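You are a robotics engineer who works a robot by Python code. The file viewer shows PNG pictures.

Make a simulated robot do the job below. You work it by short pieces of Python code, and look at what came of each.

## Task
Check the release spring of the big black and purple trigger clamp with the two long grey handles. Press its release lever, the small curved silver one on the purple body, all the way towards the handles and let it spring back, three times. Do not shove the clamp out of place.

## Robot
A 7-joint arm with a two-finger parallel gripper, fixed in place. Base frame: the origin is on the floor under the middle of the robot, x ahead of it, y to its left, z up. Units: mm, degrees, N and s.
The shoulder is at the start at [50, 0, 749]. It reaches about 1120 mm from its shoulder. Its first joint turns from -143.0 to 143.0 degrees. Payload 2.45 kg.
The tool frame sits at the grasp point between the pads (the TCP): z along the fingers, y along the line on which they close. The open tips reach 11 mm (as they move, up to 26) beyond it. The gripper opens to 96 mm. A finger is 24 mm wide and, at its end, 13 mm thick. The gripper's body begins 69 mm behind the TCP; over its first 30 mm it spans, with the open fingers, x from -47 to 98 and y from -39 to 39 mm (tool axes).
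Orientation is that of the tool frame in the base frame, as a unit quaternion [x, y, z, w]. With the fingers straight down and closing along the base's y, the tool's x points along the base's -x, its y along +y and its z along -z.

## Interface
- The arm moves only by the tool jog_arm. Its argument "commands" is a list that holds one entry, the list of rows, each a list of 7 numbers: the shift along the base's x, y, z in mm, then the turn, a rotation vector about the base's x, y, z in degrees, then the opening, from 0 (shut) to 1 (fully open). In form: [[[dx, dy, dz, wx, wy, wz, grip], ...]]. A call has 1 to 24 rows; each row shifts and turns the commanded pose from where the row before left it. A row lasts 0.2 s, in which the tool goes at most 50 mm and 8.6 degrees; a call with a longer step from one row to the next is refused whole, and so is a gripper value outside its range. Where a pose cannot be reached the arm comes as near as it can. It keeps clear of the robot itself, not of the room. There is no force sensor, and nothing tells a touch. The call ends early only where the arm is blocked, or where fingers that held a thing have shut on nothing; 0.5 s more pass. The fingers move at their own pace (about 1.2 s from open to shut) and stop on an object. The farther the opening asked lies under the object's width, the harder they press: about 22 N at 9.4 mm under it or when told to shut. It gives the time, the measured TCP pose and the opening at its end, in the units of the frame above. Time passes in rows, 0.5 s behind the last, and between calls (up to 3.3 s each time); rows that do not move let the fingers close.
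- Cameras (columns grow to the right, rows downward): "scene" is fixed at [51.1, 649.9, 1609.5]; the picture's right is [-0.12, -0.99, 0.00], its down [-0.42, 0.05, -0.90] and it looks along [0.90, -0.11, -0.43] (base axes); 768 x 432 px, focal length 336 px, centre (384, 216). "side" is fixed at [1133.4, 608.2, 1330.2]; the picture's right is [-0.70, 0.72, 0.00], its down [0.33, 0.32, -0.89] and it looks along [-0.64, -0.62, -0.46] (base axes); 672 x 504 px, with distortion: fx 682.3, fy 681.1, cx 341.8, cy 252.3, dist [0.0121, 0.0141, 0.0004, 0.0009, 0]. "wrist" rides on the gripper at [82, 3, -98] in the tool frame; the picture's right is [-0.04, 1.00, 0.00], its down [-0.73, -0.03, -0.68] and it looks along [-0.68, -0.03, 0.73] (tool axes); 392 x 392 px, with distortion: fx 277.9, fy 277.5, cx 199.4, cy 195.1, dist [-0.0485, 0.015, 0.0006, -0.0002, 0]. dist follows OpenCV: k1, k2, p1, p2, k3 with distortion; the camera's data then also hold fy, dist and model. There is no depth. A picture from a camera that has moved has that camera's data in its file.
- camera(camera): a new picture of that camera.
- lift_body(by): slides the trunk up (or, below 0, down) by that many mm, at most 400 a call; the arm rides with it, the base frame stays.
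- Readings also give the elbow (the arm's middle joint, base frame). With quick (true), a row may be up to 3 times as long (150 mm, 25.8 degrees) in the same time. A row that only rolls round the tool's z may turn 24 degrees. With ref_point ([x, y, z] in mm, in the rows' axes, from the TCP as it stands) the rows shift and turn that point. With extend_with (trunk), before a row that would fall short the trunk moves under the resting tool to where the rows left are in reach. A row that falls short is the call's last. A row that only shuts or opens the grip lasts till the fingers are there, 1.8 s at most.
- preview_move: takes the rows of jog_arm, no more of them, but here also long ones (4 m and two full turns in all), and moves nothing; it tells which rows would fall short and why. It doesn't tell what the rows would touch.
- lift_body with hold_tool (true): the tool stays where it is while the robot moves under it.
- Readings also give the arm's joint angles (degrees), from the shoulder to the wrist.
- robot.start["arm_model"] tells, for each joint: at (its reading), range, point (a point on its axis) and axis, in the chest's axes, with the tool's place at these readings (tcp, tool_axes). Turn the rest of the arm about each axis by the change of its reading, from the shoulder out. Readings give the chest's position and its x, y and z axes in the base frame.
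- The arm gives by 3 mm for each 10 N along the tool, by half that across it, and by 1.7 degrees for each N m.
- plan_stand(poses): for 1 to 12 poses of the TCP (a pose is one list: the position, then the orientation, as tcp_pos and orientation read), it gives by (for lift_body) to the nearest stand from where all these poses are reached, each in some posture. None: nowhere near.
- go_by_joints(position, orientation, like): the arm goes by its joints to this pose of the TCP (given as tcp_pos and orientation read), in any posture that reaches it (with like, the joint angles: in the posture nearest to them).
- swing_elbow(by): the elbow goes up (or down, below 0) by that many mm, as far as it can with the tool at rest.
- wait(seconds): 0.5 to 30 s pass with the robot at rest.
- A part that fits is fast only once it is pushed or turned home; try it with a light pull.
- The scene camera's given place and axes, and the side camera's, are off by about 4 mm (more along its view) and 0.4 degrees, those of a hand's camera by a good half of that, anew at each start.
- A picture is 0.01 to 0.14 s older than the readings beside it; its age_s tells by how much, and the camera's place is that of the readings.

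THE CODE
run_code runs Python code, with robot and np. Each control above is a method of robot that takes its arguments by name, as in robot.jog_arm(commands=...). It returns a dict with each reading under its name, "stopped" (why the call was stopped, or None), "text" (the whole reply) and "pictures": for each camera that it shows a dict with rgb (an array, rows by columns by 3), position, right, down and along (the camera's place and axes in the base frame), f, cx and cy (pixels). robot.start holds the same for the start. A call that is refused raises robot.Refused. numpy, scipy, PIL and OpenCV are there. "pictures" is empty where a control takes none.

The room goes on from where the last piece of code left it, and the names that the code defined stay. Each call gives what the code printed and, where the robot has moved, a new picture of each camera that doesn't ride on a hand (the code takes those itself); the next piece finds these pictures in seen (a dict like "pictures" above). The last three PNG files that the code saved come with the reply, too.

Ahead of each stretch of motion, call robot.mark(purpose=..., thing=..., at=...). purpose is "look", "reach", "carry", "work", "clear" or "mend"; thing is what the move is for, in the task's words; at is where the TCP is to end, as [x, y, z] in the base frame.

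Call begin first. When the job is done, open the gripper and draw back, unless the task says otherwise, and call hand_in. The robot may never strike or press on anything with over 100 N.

Request:
begin()

```text
The code runs in /workdir/runs/start0.
time_s: 0.0
tcp_pos: [484.4, 123.2, 1107.8]
orientation: [0.0, 1.0, 0.0, -0.001]
opening: 96.0
joint angles: [-22.1, 6.1, 2.9, 10.8, -6.3, 39.3, 17.3]
elbow: [263.7, 54.7, 1326.5]
trunk travel left (down, up): [-409.0, 231.0]
chest position: [0.3, -0.2, 832.8]
chest axes: [[1.0, -0.0002, 0.0], [0.0002, 1.0, -0.0001], [0.0, 0.0001, 1.0]]
at 0 s; pictures: scene, side
```

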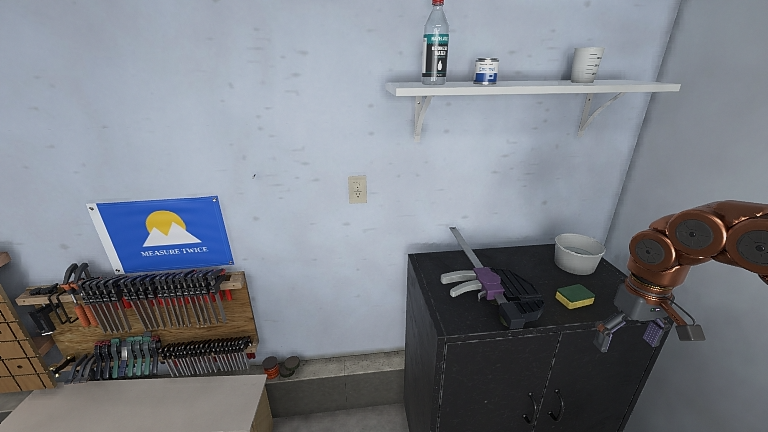

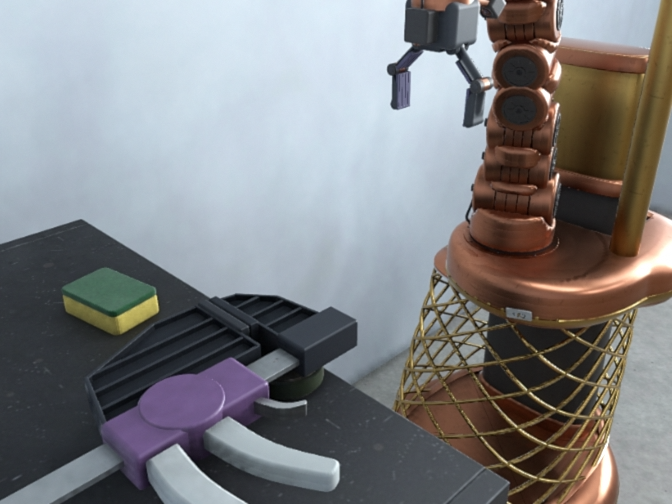

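```python
import cv2, json
from PIL import Image
print(robot.start.keys())
print(robot.start['text'])
print(robot.start['arm_model'])
P={}
for c in ['scene','side','wrist']:
    r=robot.camera(camera=c)
    P[c]=r['pictures'][c]
    print(c,{k:v for k,v in P[c].items() if k!='rgb'})
def crop(p,box,s,name):
    im=Image.fromarray(p['rgb']).crop(box)
    im=im.resize((im.width*s,im.height*s),Image.LANCZOS); im.save(name)
crop(P['scene'],(420,215,620,345),6,'a.png')
crop(P['side'],(60,270,400,504),4,'b.png')
crop(P['wrist'],(0,0,392,392),2,'c.png')
```

```text
dict_keys(['stopped', 'text', 'time_s', 'tcp_pos', 'orientation', 'opening', 'joint angles', 'elbow', 'trunk travel left (down, up)', 'chest position', 'chest axes', 'pictures', 'arm_model'])
time_s: 0.0
tcp_pos: [484.4, 123.2, 1107.8]
orientation: [0.0, 1.0, 0.0, -0.001]
opening: 96.0
joint angles: [-22.1, 6.1, 2.9, 10.8, -6.3, 39.3, 17.3]
elbow: [263.7, 54.7, 1326.5]
trunk travel left (down, up): [-409.0, 231.0]
chest position: [0.3, -0.2, 832.8]
chest axes: [[1.0, -0.0002, 0.0], [0.0002, 1.0, -0.0001], [0.0, 0.0001, 1.0]]
{'at': [-22.1, 6.14, 2.92, 10.83, -6.26, 39.34, 17.32], 'range': [[-141.0, 141.0], [-24.0, 37.0], [-36.0, 36.0], [-17.0, 37.0], [-164.0, 164.0], [-39.0, 39.0], [-172.0, 172.0]], 'point': [[50.0, -0.1, -84.9], [70.6, 8.2, 137.5], [112.8, 21.5, 269.6], [266.0, 55.0, 492.6], [324.8, 73.2, 525.4], [484.3, 122.9, 486.9], [484.3, 123.0, 426.9]], 'axis': [[0.0, 0.0001, -1.0], [-1.1285, 2.7797, 0.0004], [1.7582, 0.7139, -0.6318], [-1.3777, 3.7353, 0.3866], [0.8428, 0.2622, 0.47], [-0.8919, 2.8644, 0.0012], [0.0002, 0.0005, -1.0]], 'slides': [False, False, False, False, False, False, False], 'tcp': [484.4, 123.0, 275.3], 'tool_axes': [[-1.0, 0.0004, -0.0002], [0.0004, 1.0, 0.0005], [0.0002, 0.0005, -1.0]]}
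scene {'position': array([  51.1,  649.9, 1609.5]), 'right': array([-0.1213, -0.9926,  0.    ]), 'down': array([-0.4224,  0.0516, -0.9049]), 'along': array([ 0.8982, -0.1098, -0.4256]), 'f': 336.5, 'cx': 384.0, 'cy': 216.0, 'age_s': 0.124}
side {'position': array([1133.4,  608.2, 1330.2]), 'right': array([-0.6968,  0.7173,  0.    ]), 'down': array([ 0.3325,  0.323 , -0.8861]), 'along': array([-0.6355, -0.6174, -0.4636]), 'f': 682.3, 'cx': 341.8, 'cy': 252.3, 'fy': 681.1, 'dist': array([0.0121, 0.0141, 0.0004, 0.0009, 0.    ]), 'model': 'radial', 'age_s': 0.068}
wrist {'position': array([ 402.3,  127.4, 1205.4]), 'right': array([ 4.110e-02,  9.992e-01, -9.000e-04]), 'down': array([ 0.7335, -0.0296,  0.679 ]), 'along': array([ 0.6784, -0.0285, -0.7341]), 'f': 277.9, 'cx': 199.4, 'cy': 195.1, 'fy': 277.5, 'dist': array([-0.0485,  0.015 ,  0.0006, -0.0002,  0.    ]), 'model': 'radial', 'age_s': 0.025}
at 0 s; pictures: a.png, b.png, c.png
```

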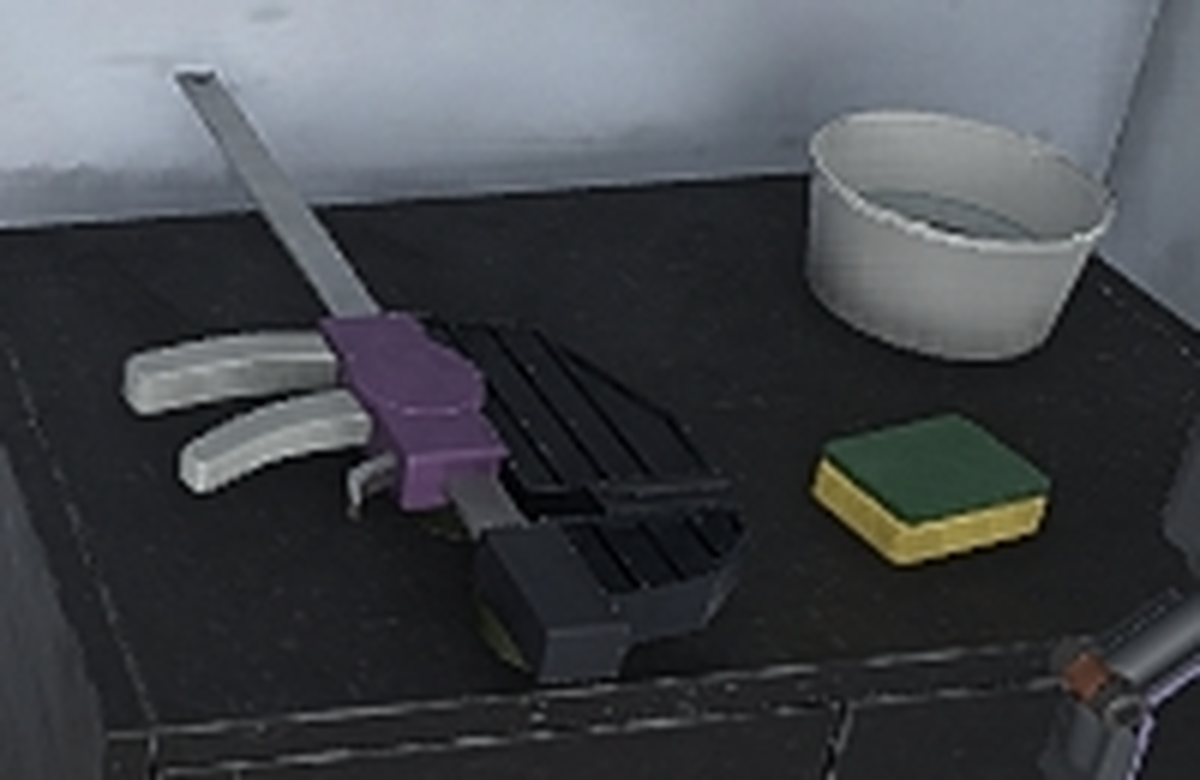

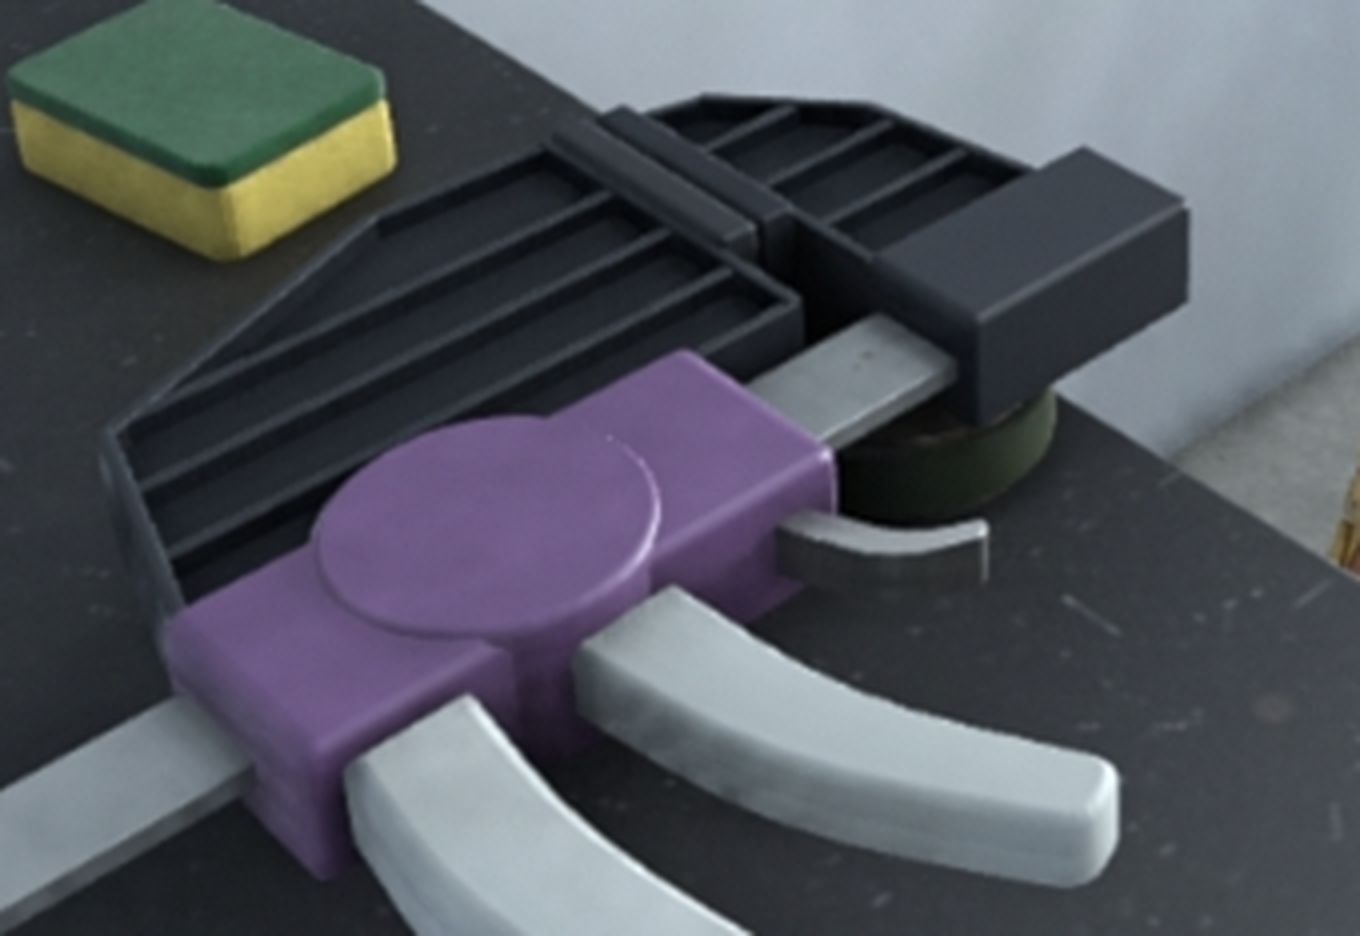

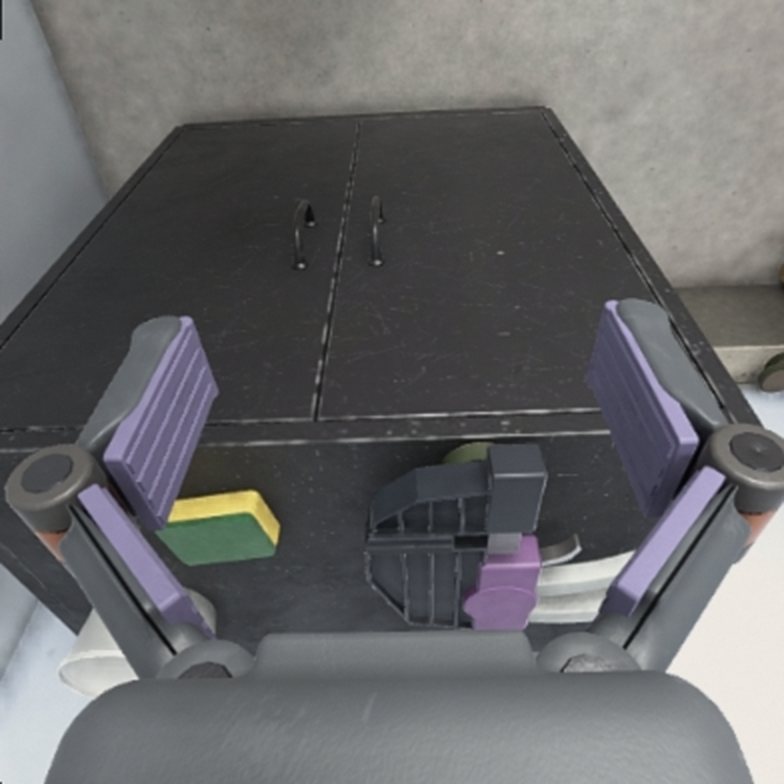

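```python
from PIL import ImageDraw
def K(p): return np.array([[p['f'],0,p['cx']],[0,p.get('fy',p['f']),p['cy']],[0,0,1.]])
def Rm(p): return np.array([p['right'],p['down'],p['along']])
def ray(p,uv):
    d=p.get('dist',np.zeros(5))
    n=cv2.undistortPoints(np.array([[uv]],float),K(p),np.array(d,float))[0,0]
    v=Rm(p).T@np.array([n[0],n[1],1]); return np.array(p['position'],float),v/np.linalg.norm(v)
def proj(p,X):
    X=np.atleast_2d(np.array(X,float)); c=(X-p['position'])@Rm(p).T
    uv,_=cv2.projectPoints(c,np.zeros(3),np.zeros(3),K(p),np.array(p.get('dist',np.zeros(5)),float)); return uv[:,0]
def tri(obs):
    A=np.zeros((3,3));b=np.zeros(3);rs=[]
    for p,uv in obs:
        o,v=ray(p,uv);M=np.eye(3)-np.outer(v,v);A+=M;b+=M@o;rs.append((o,M))
    X=np.linalg.solve(A,b);return X.round(1),[round(float(np.linalg.norm(M@(X-o))),1) for o,M in rs]
def onz(p,uv,z):
    o,v=ray(p,uv);return (o+v*(z-o[2])/v[2]).round(1)
def gcrop(p,box,s,name,step=10,pts=None,gamma=1.0):
    a=(255*(p['rgb']/255.)**gamma).astype(np.uint8)
    im=Image.fromarray(a).crop(box)
    im=im.resize((im.width*s,im.height*s),Image.BICUBIC); d=ImageDraw.Draw(im)
    for x in range(-(-box[0]//step)*step,box[2],step):
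        X=(x-box[0]+.5)*s; d.line([(X,0),(X,8)],fill='yellow'); d.text((X+2,8),str(x),fill='yellow')
    for y in range(-(-box[1]//step)*step,box[3],step):
        Y=(y-box[1]+.5)*s; d.line([(0,Y),(8,Y)],fill='yellow'); d.text((10,Y-4),str(y),fill='yellow')
    if pts is not None:
        for u,v in pts:
            X=(u-box[0]+.5)*s;Y=(v-box[1]+.5)*s; d.ellipse([X-2,Y-2,X+2,Y+2],fill='red')
    im.save(name)
def avg(c,n=6):
    ps=[robot.camera(camera=c)['pictures'][c] for i in range(n)]
    p=dict(ps[-1]); p['rgb']=np.mean([q['rgb'] for q in ps],0).round().astype(np.uint8); return p
P0={c:avg(c) for c in ['scene','side','wrist']}
gcrop(P0['scene'],(435,255,525,335),12,'a.png',gamma=.8)
gcrop(P0['side'],(190,340,350,500),7,'b.png',gamma=.8)
gcrop(P0['wrist'],(220,215,330,325),10,'c.png',gamma=.8)
```

```text
at 0 s; pictures: a.png, b.png, c.png
```

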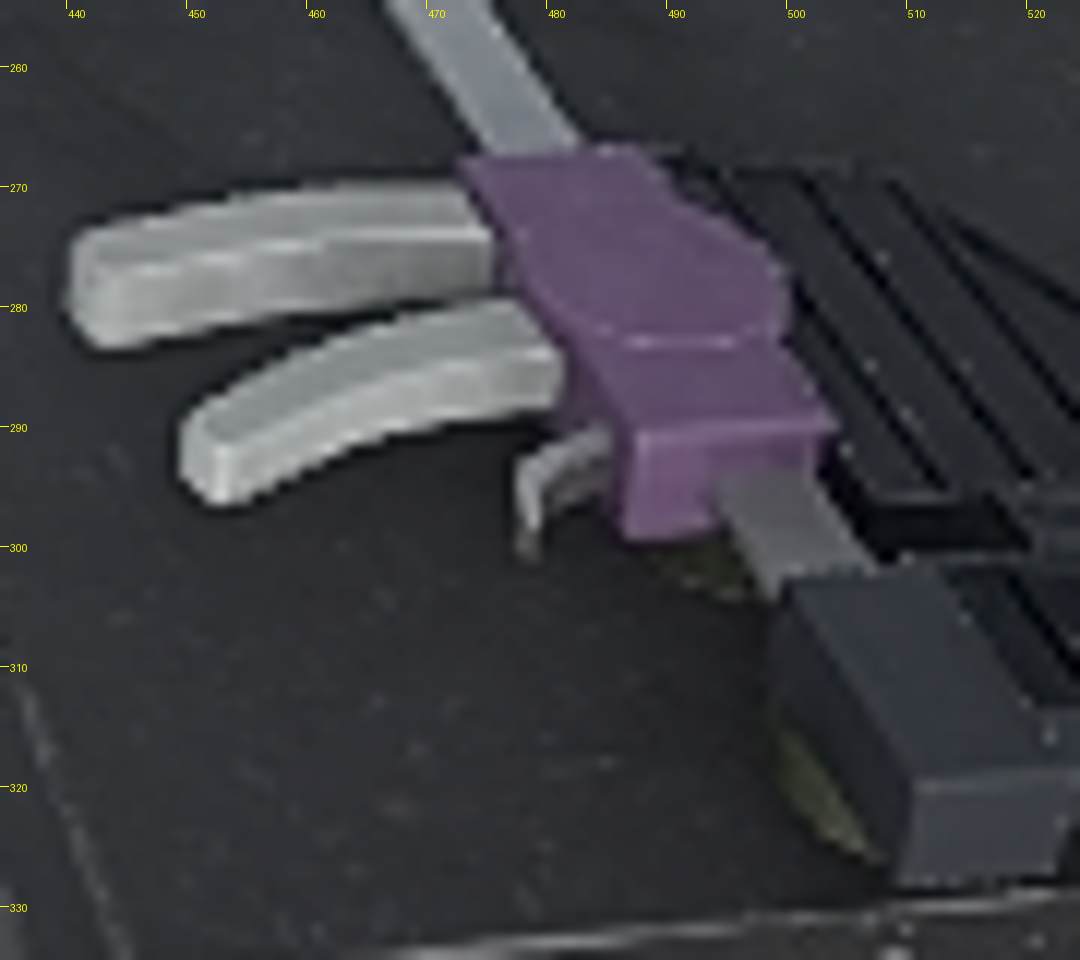

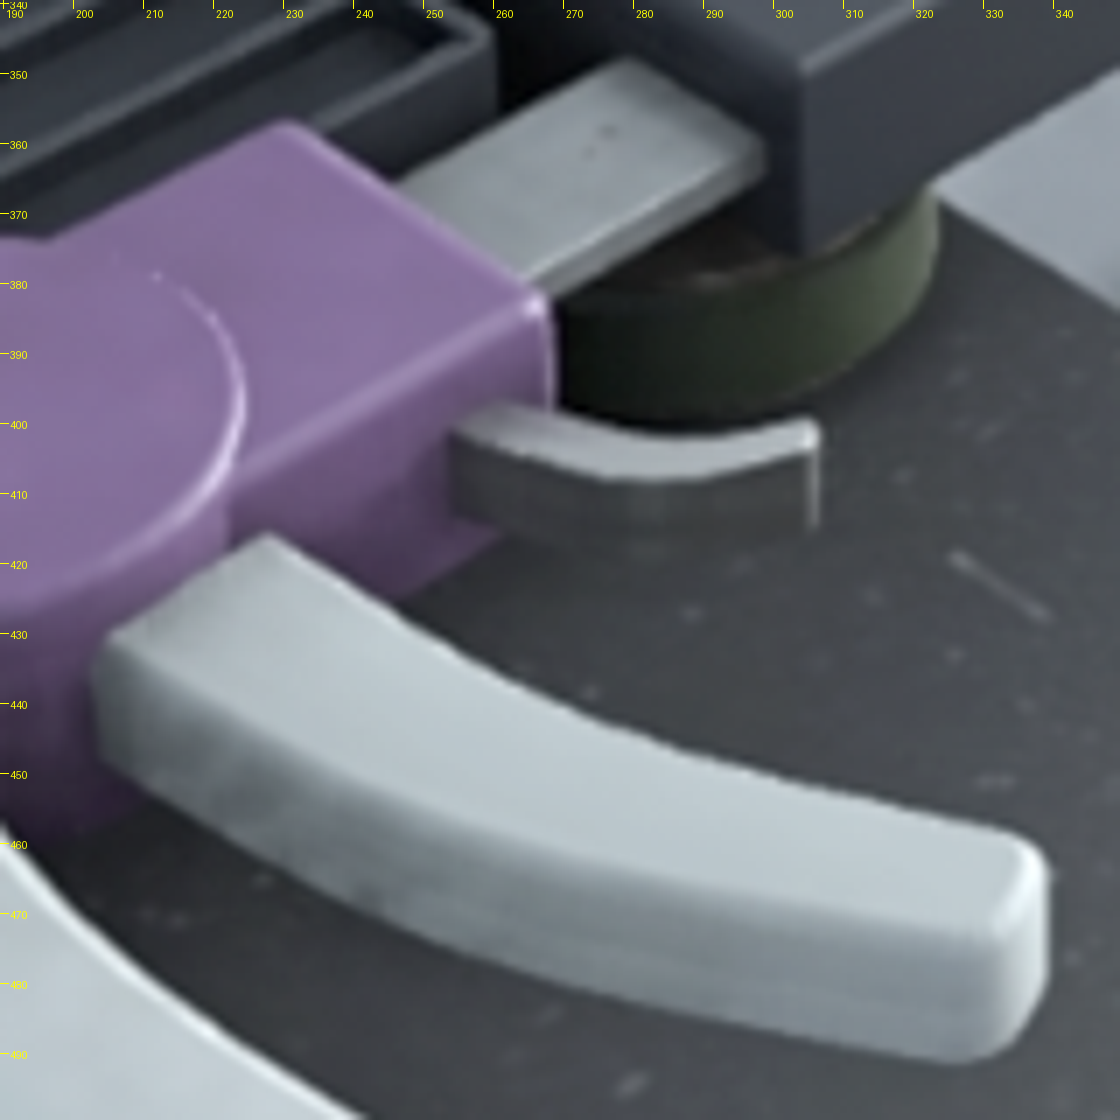

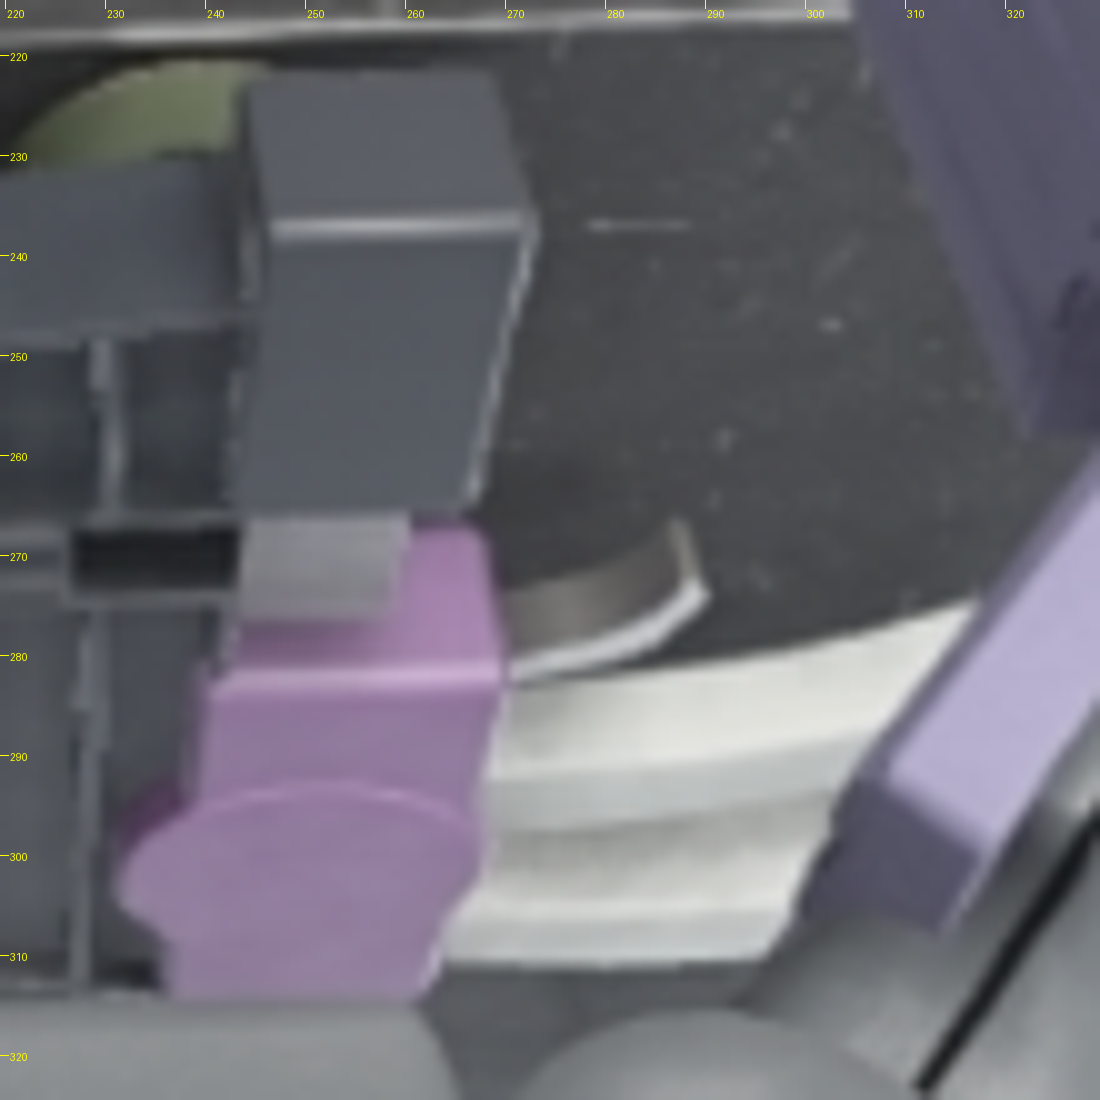

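```python
S,D,W=P0['scene'],P0['side'],P0['wrist']
pts={
'levertip top':[(S,(478.7,297.5)),(D,(305.5,401)),(W,(289,273.5))],
'levertip bot':[(S,(478.5,301)),(D,(305.7,414.5)),(W,(287.3,266.5))],
'purple near-left top':[(S,(487.6,290.8)),(D,(266.5,382.5)),(W,(269.5,281.5))],
'purple near-right top':[(S,(504,289.7)),(D,(230.5,356.8)),(W,(240,283))],
'black near-left top':[(S,(511,320)),(D,(356.3,320.5)),(W,(272.8,236.5))],
'black far-left top':[(S,(499.5,303)),(D,(304.3,349)),(W,(267,265))],
'purple far-left top':[(S,(472.7,267.7)),(D,(139.5,457))],
'handle tip':[(S,(451,290)),(D,(335,465))],
}
for k,v in pts.items(): print(k,tri(v), tri(v[1:]) if len(v)>2 else '')
```

```text
levertip top (array([828.8, 265.6, 949.2]), [1.7, 2.8, 1.8]) (array([828.1, 265.6, 948.3]), [2.2, 2.2])
levertip bot (array([829. , 265.3, 935.2]), [2.4, 3.3, 1.3]) (array([828.6, 266. , 934. ]), [2.1, 2.1])
purple near-left top (array([842.8, 232.2, 957.9]), [3.6, 2.3, 2.6]) (array([840.7, 231.4, 955.9]), [1.0, 1.0])
purple near-right top (array([841.7, 180.6, 958.9]), [3.0, 2.5, 1.7]) (array([840.4, 180.4, 957.2]), [1.3, 1.3])
black near-left top (array([715.9, 219.4, 957.3]), [2.5, 3.0, 1.0]) (array([715.7, 220.2, 956.1]), [1.8, 1.8])
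black far-left top (array([786.4, 220.1, 958.6]), [1.7, 2.2, 1.1]) (array([785.8, 220.2, 957.6]), [1.5, 1.5])
purple far-left top (array([966.9, 235.8, 962.6]), [2.1, 2.1]) 
handle tip (array([867.5, 341.5, 955.9]), [1.3, 1.3])
at 0 s; pictures: none, as the robot has not moved
```

```python
def ortho(p,z,xr,yr,s,name,gamma=.8,extra=None):
    xs=np.arange(xr[0],xr[1],1/s);ys=np.arange(yr[1],yr[0],-1/s)
    X,Y=np.meshgrid(xs,ys)
    c=(np.stack([X,Y,np.full_like(X,z)],-1)-p['position'])@Rm(p).T
    x=c[...,0]/c[...,2];y=c[...,1]/c[...,2];r2=x*x+y*y
    k1,k2,p1,p2,k3=p.get('dist',np.zeros(5))
    f=1+k1*r2+k2*r2**2
    u=(x*f+2*p1*x*y+p2*(r2+2*x*x))*p['f']+p['cx'];v=(y*f+p1*(r2+2*y*y)+2*p2*x*y)*p.get('fy',p['f'])+p['cy']
    a=(255*(p['rgb']/255.)**gamma).astype(np.uint8)
    im=Image.fromarray(cv2.remap(a,u.astype(np.float32),v.astype(np.float32),cv2.INTER_CUBIC));d=ImageDraw.Draw(im)
    for x in range(-(-xr[0]//10)*10,xr[1],10):
        d.text(((x-xr[0])*s-8,2),str(x),fill='yellow')
        for y in range(-(-yr[0]//10)*10,yr[1],10):
            a_,b_=(x-xr[0])*s,(yr[1]-y)*s;d.ellipse([a_-1,b_-1,a_+1,b_+1],fill='yellow')
    for y in range(-(-yr[0]//10)*10,yr[1],10): d.text((2,(yr[1]-y)*s-5),str(y),fill='yellow')
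    if extra is not None:
        for poly in extra: d.line([((x-xr[0])*s,(yr[1]-y)*s) for x,y in poly],fill='red')
    im.save(name);return im
ortho(D,948.5,(760,980),(170,370),5,'a.png')
ortho(W,948.5,(760,980),(170,370),5,'b.png')
ortho(S,953,(760,980),(170,370),5,'c.png')
print(tri([(S,(438,338)),(D,(508,480))]))
for q in ([0,1,0,0],[.7071,.7071,0,0],[-.7071,.7071,0,0]):
    print(q,robot.plan_stand(poses=[[810,255,960]+q,[860,255,960]+q,[810,255,1020]+q])['text'])
```

```text
(array([736.7, 414.7, 896.7]), [1.6, 1.6])
[0, 1, 0, 0] by: None
[0.7071, 0.7071, 0, 0] by: None
[-0.7071, 0.7071, 0, 0] by: None
at 0 s; pictures: scene, side, a.png, b.png, c.png
```

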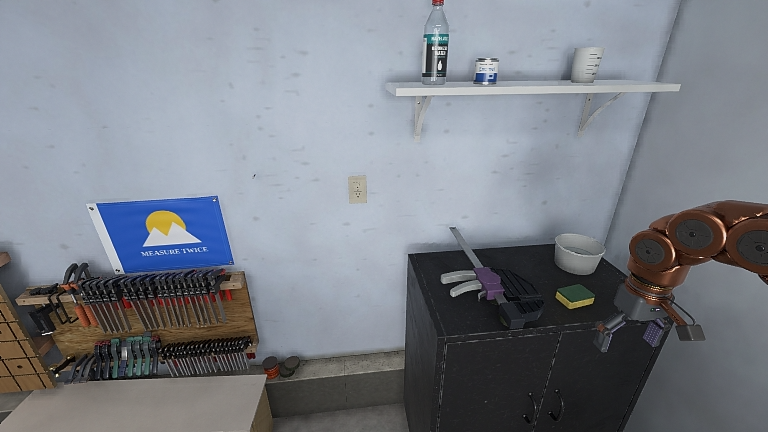

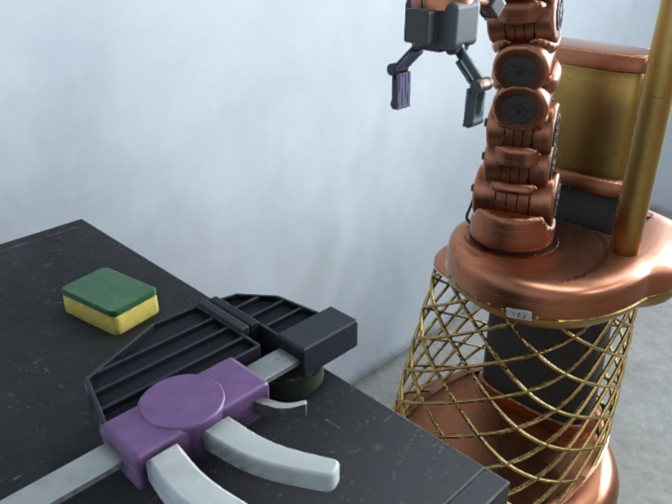

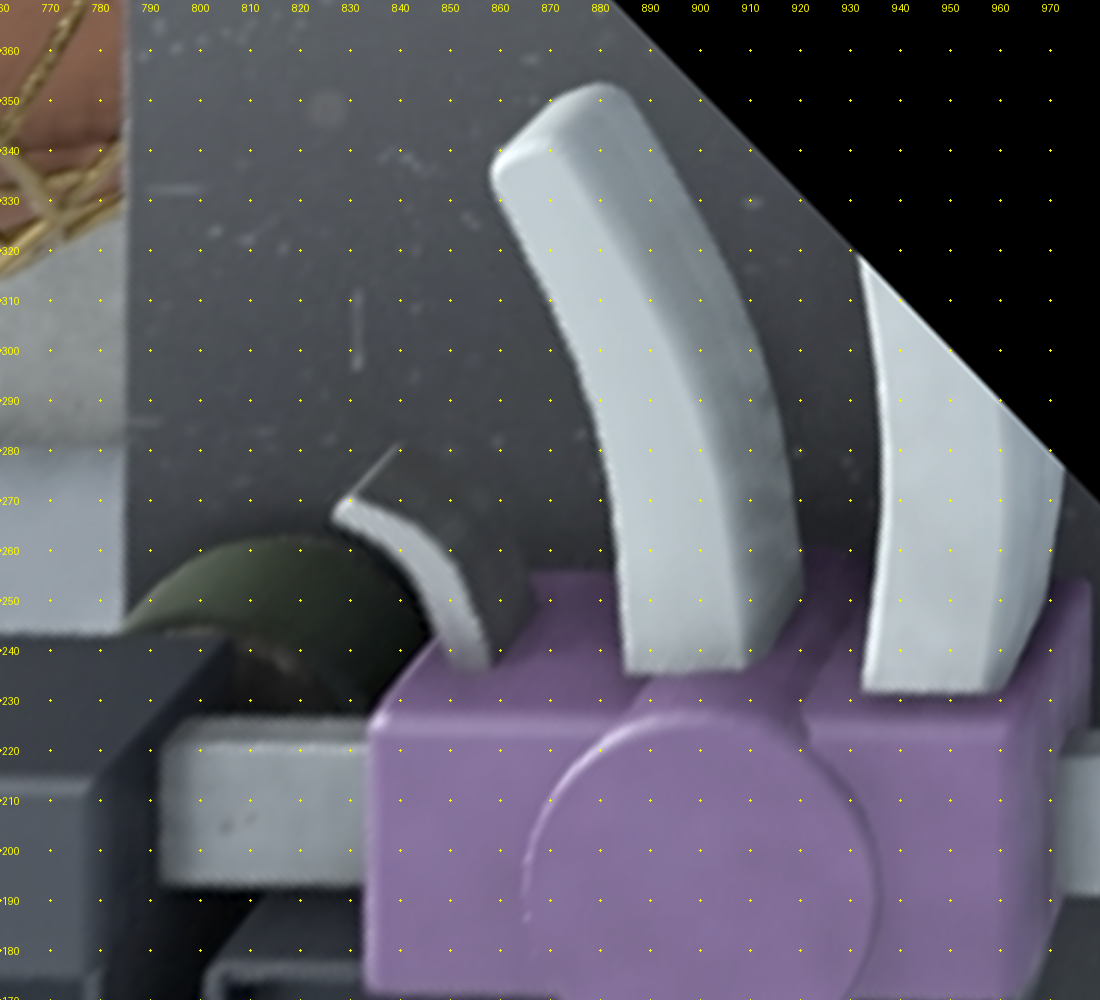

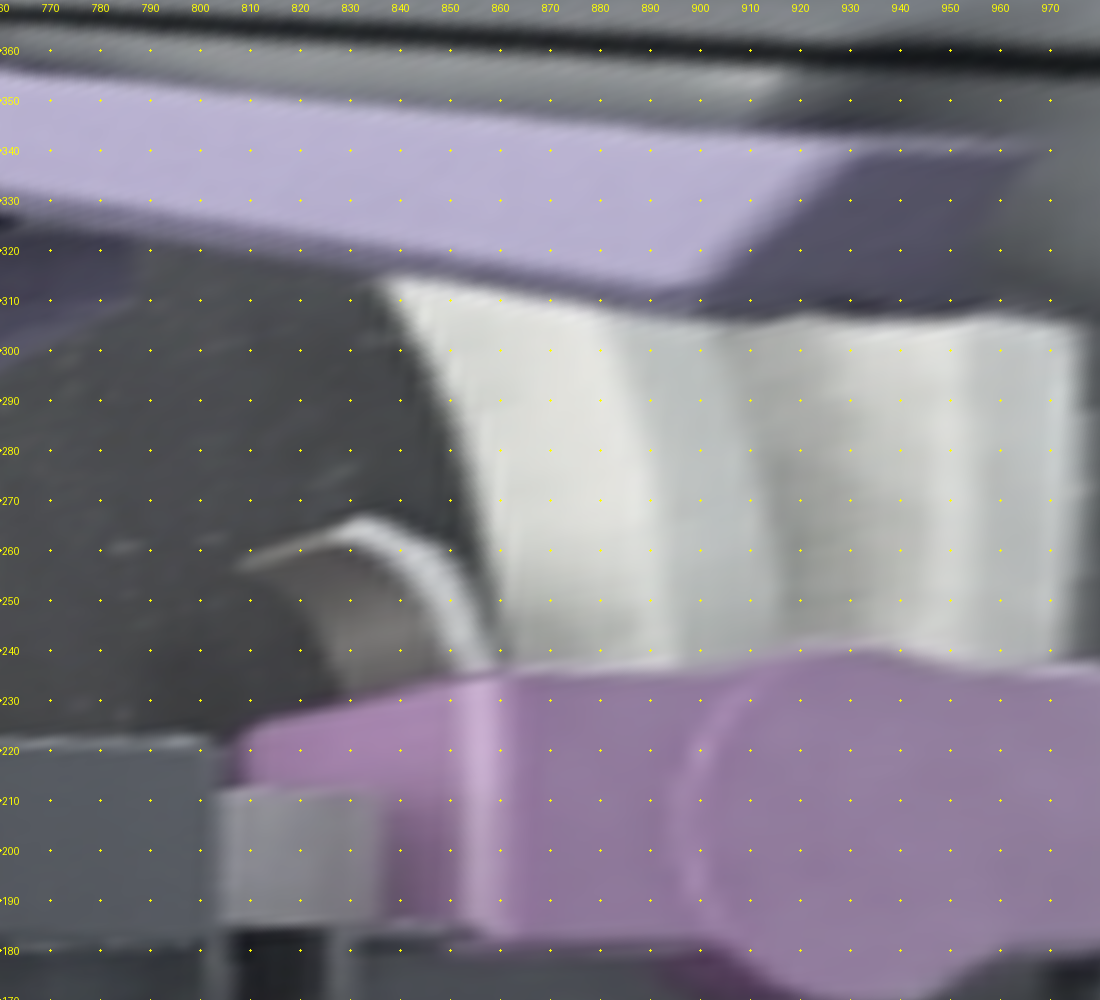

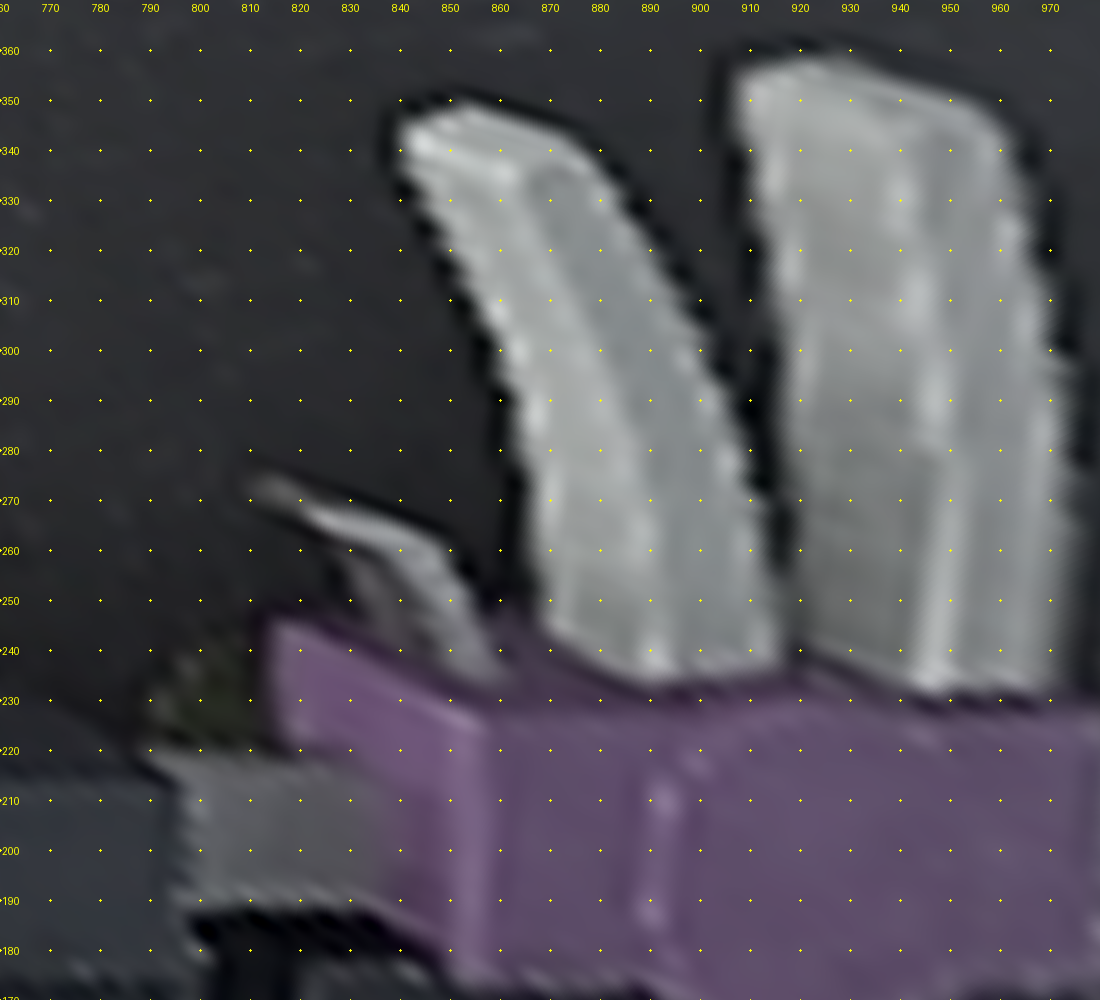

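```python
from scipy.spatial.transform import Rotation as Rot
R0=Rot.from_quat([0,1,0,0])
def ori(pitch,yaw,roll=0):
    return Rot.from_euler('z',yaw,degrees=True)*Rot.from_euler('y',-pitch,degrees=True)*R0*Rot.from_euler('z',roll,degrees=True)
for yaw in (17,0,-10):
  for pitch in (10,15,20,25,30,35,40,45,55):
    R=ori(pitch,yaw);q=list(R.as_quat())
    tip=R.apply([-12,0,22])
    ps=[list(np.array(p)-tip)+q for p in ([805,266,941],[865,270,941],[790,266,975])]
    print(yaw,pitch,robot.plan_stand(poses=[[float(x) for x in p] for p in ps])['text'])
```

```text
17 10 by: None
17 15 by: None
17 20 by: None
17 25 by: 200.0
17 30 by: 200.0
17 35 by: 200.0
17 40 by: 200.0
17 45 by: 100.0
17 55 by: 0.0
0 10 by: None
0 15 by: None
0 20 by: None
0 25 by: 200.0
0 30 by: 200.0
0 35 by: 200.0
0 40 by: 200.0
0 45 by: 100.0
0 55 by: 100.0
-10 10 by: None
-10 15 by: None
-10 20 by: None
-10 25 by: None
-10 30 by: 200.0
-10 35 by: 200.0
-10 40 by: 200.0
-10 45 by: 200.0
-10 55 by: 100.0
at 0 s; pictures: scene, side
```

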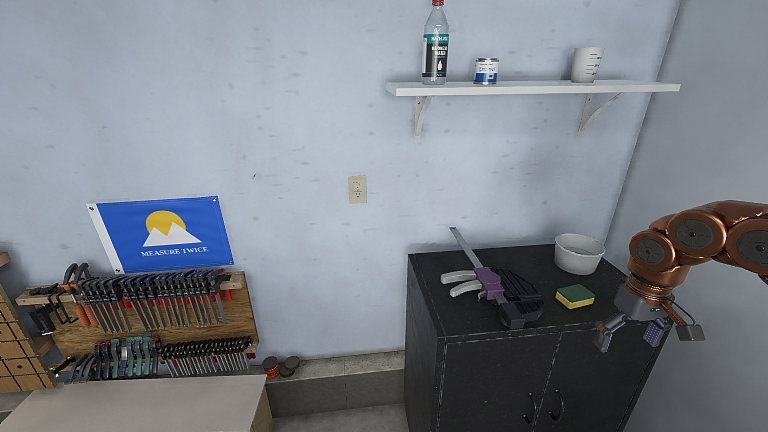

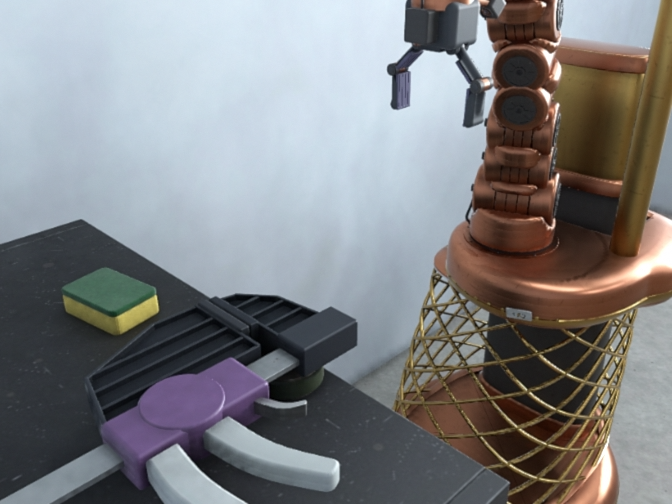

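```python
def path_rows(p0,Ra,p1,Rb,n,g0,g1,ease=True):
    t=np.linspace(0,1,n+1)
    s=(t-np.sin(2*np.pi*t)/(2*np.pi)*0.7) if ease else t
    rv=(Rb*Ra.inv()).as_rotvec(degrees=True);d=np.array(p1,float)-np.array(p0,float)
    return [[*map(float,d*(s[i+1]-s[i])),*map(float,rv*(s[i+1]-s[i])),float(g0+(g1-g0)*t[i+1])] for i in range(n)]
p0=np.array(robot.start['tcp_pos']);Rs=Rot.from_quat(robot.start['orientation'])
Rw=ori(32,0)
rows=path_rows(p0,Rs,[765,266,990],Rw,14,1,0)
print(robot.preview_move(commands=[rows])['text'])
try: print(robot.preview_move(commands=[rows],extend_with='trunk')['text'])
except Exception as e: print(e)
for f in (0,.2,.4,.6,.8,1):
    p=p0+(np.array([765,266,990])-p0)*f
    print(f,robot.plan_stand(poses=[[*map(float,p),*map(float,ori(32*f,0).as_quat())],[845,268,953,*map(float,Rw.as_quat())]])['text'])
gcrop(P0['side'],(370,0,520,140),7,'a.png',gamma=.8)
gcrop(P0['scene'],(580,260,720,370),7,'b.png',gamma=.8)
```

```text
every row is in reach
every row is in reach
0 by: 200.0
0.2 by: 200.0
0.4 by: 200.0
0.6 by: 200.0
0.8 by: 200.0
1 by: 200.0
at 0 s; pictures: scene, side, a.png, b.png
```

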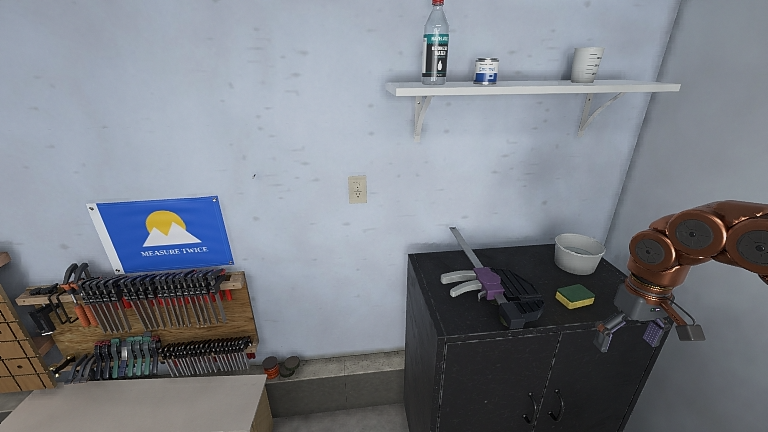

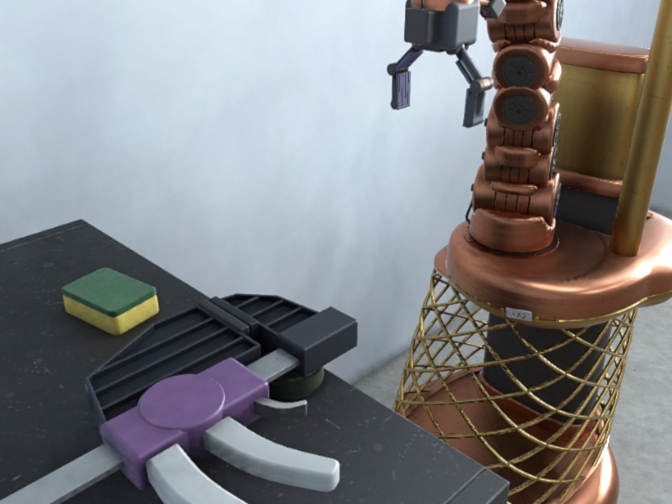

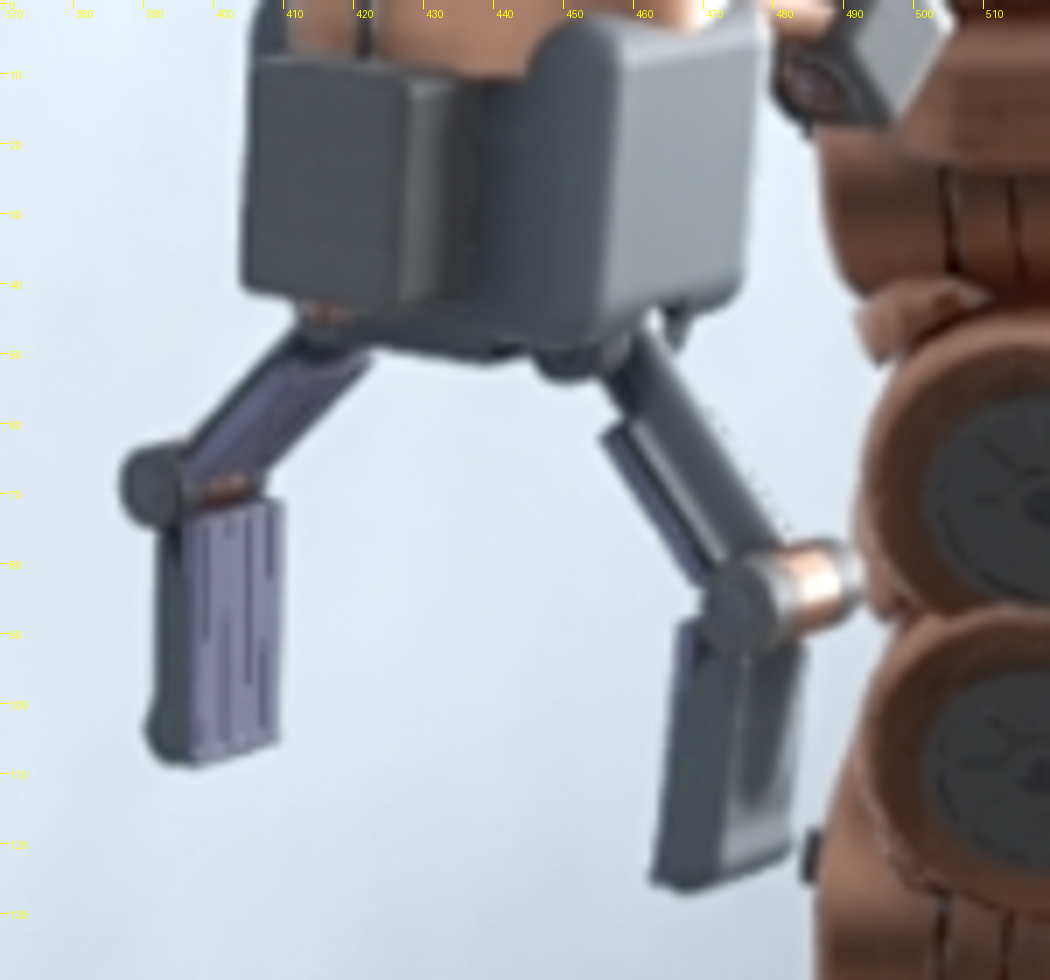

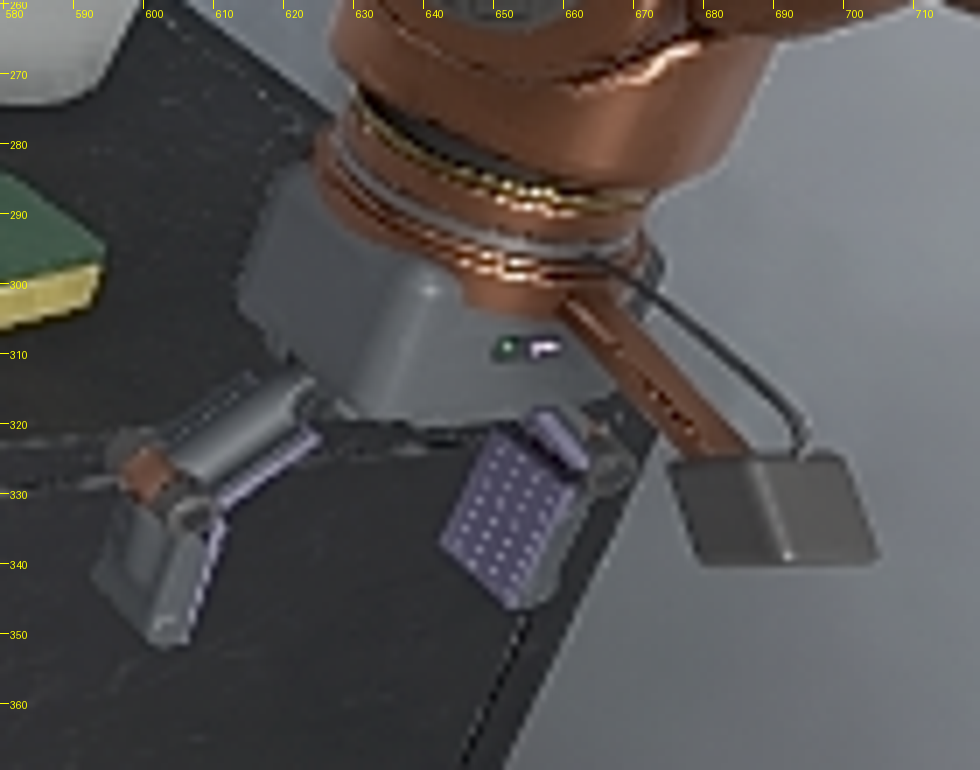

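```python
for yaw in (0,8):
  for pitch in (30,32,35,38,40,43,46,50):
    R=ori(pitch,yaw);tip=R.apply([-12,0,25])
    a=np.array([785,266,985])-tip;b=np.array([815,266,941])-tip;c=np.array([870,268,941])-tip
    rows=path_rows(p0,Rs,a,R,10,1,0,False)+path_rows(a,R,b,R,2,0,0,False)+path_rows(b,R,c,R,11,0,0,False)
    print(yaw,pitch,robot.preview_move(commands=[rows])['text'])
```

```text
0 30 would fall short: row 17, 18, 19, 20, 21, 22, 23 (row 17: the arm can't take that pose from this posture; short by 7.0 mm and 0.0 degrees; the last pose is in reach with the trunk moved by 100.0 mm; with extend_with the robot looks for a place from which the rows are in reach)
0 32 would fall short: row 19, 20, 21, 22, 23 (row 19: the arm can't take that pose from this posture; short by 6.0 mm and 0.0 degrees; the last pose is in reach with the trunk moved by 100.0 mm; with extend_with the robot looks for a place from which the rows are in reach)
0 35 would fall short: row 22, 23 (row 22: the arm can't take that pose from this posture; short by 5.0 mm and 0.0 degrees; the last pose is in reach with the trunk moved by 50.0 mm; with extend_with the robot looks for a place from which the rows are in reach)
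0 38 every row is in reach
0 40 every row is in reach
0 43 every row is in reach
0 46 every row is in reach
0 50 every row is in reach
8 30 would fall short: row 18, 19, 20, 21, 22, 23 (row 18: the arm can't take that pose from this posture; short by 5.0 mm and 0.0 degrees; the last pose is in reach with the trunk moved by 100.0 mm; with extend_with the robot looks for a place from which the rows are in reach)
8 32 would fall short: row 20, 21, 22, 23 (row 20: the arm can't take that pose from this posture; short by 3.0 mm and 0.0 degrees; the last pose is in reach with the trunk moved by 50.0 mm; with extend_with the robot looks for a place from which the rows are in reach)
8 35 every row is in reach
8 38 every row is in reach
8 40 every row is in reach
8 43 every row is in reach
8 46 every row is in reach
8 50 every row is in reach
at 0 s; pictures: scene, side
```

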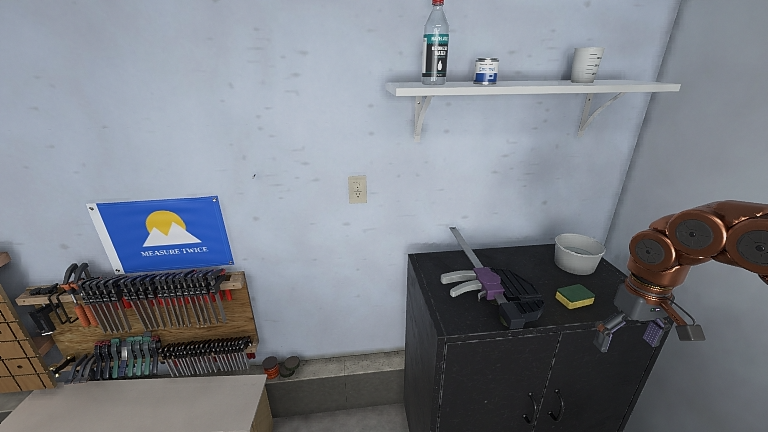

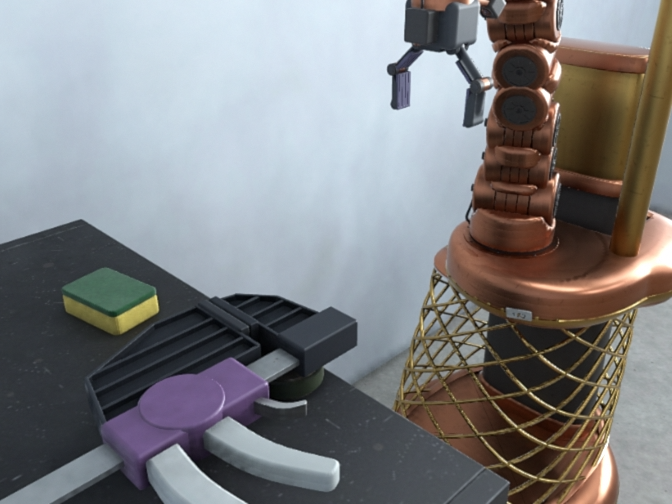

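```python
Rw=ori(40,0);tipv=Rw.apply([-12,0,25])
a=np.array([760,266,1000])-tipv
robot.mark(purpose='reach',thing='release lever of the trigger clamp',at=[float(x) for x in a])
r=robot.jog_arm(commands=[path_rows(p0,Rs,a,Rw,12,1,0)]);print(r['text'])
cmd=a.copy()
P1={c:avg(c) for c in ['scene','side','wrist']};r1=r
gcrop(P1['wrist'],(0,0,392,392),3,'a.png',step=20,gamma=.8)
gcrop(P1['side'],(280,200,440,360),6,'b.png',gamma=.8)
```

```text
time_s: 3.0
tcp_pos: [734.3, 265.5, 1012.2]
orientation: [-0.002, 0.94, 0.0, 0.342]
opening: 0.0
joint angles: [-18.1, 12.5, -6.6, 12.2, -9.4, 19.3, 31.8]
elbow: [363.1, 173.4, 1221.2]
joints allow a turn about the tool's z of: [140.0, -200.0]
trunk travel left (down, up): [-409.0, 231.0]
chest position: [0.3, -0.2, 832.8]
chest axes: [[1.0, 0.0, 0.0], [0.0, 1.0, -0.0002], [0.0, 0.0002, 1.0]]
at 3 s; pictures: scene, side, a.png, b.png
```

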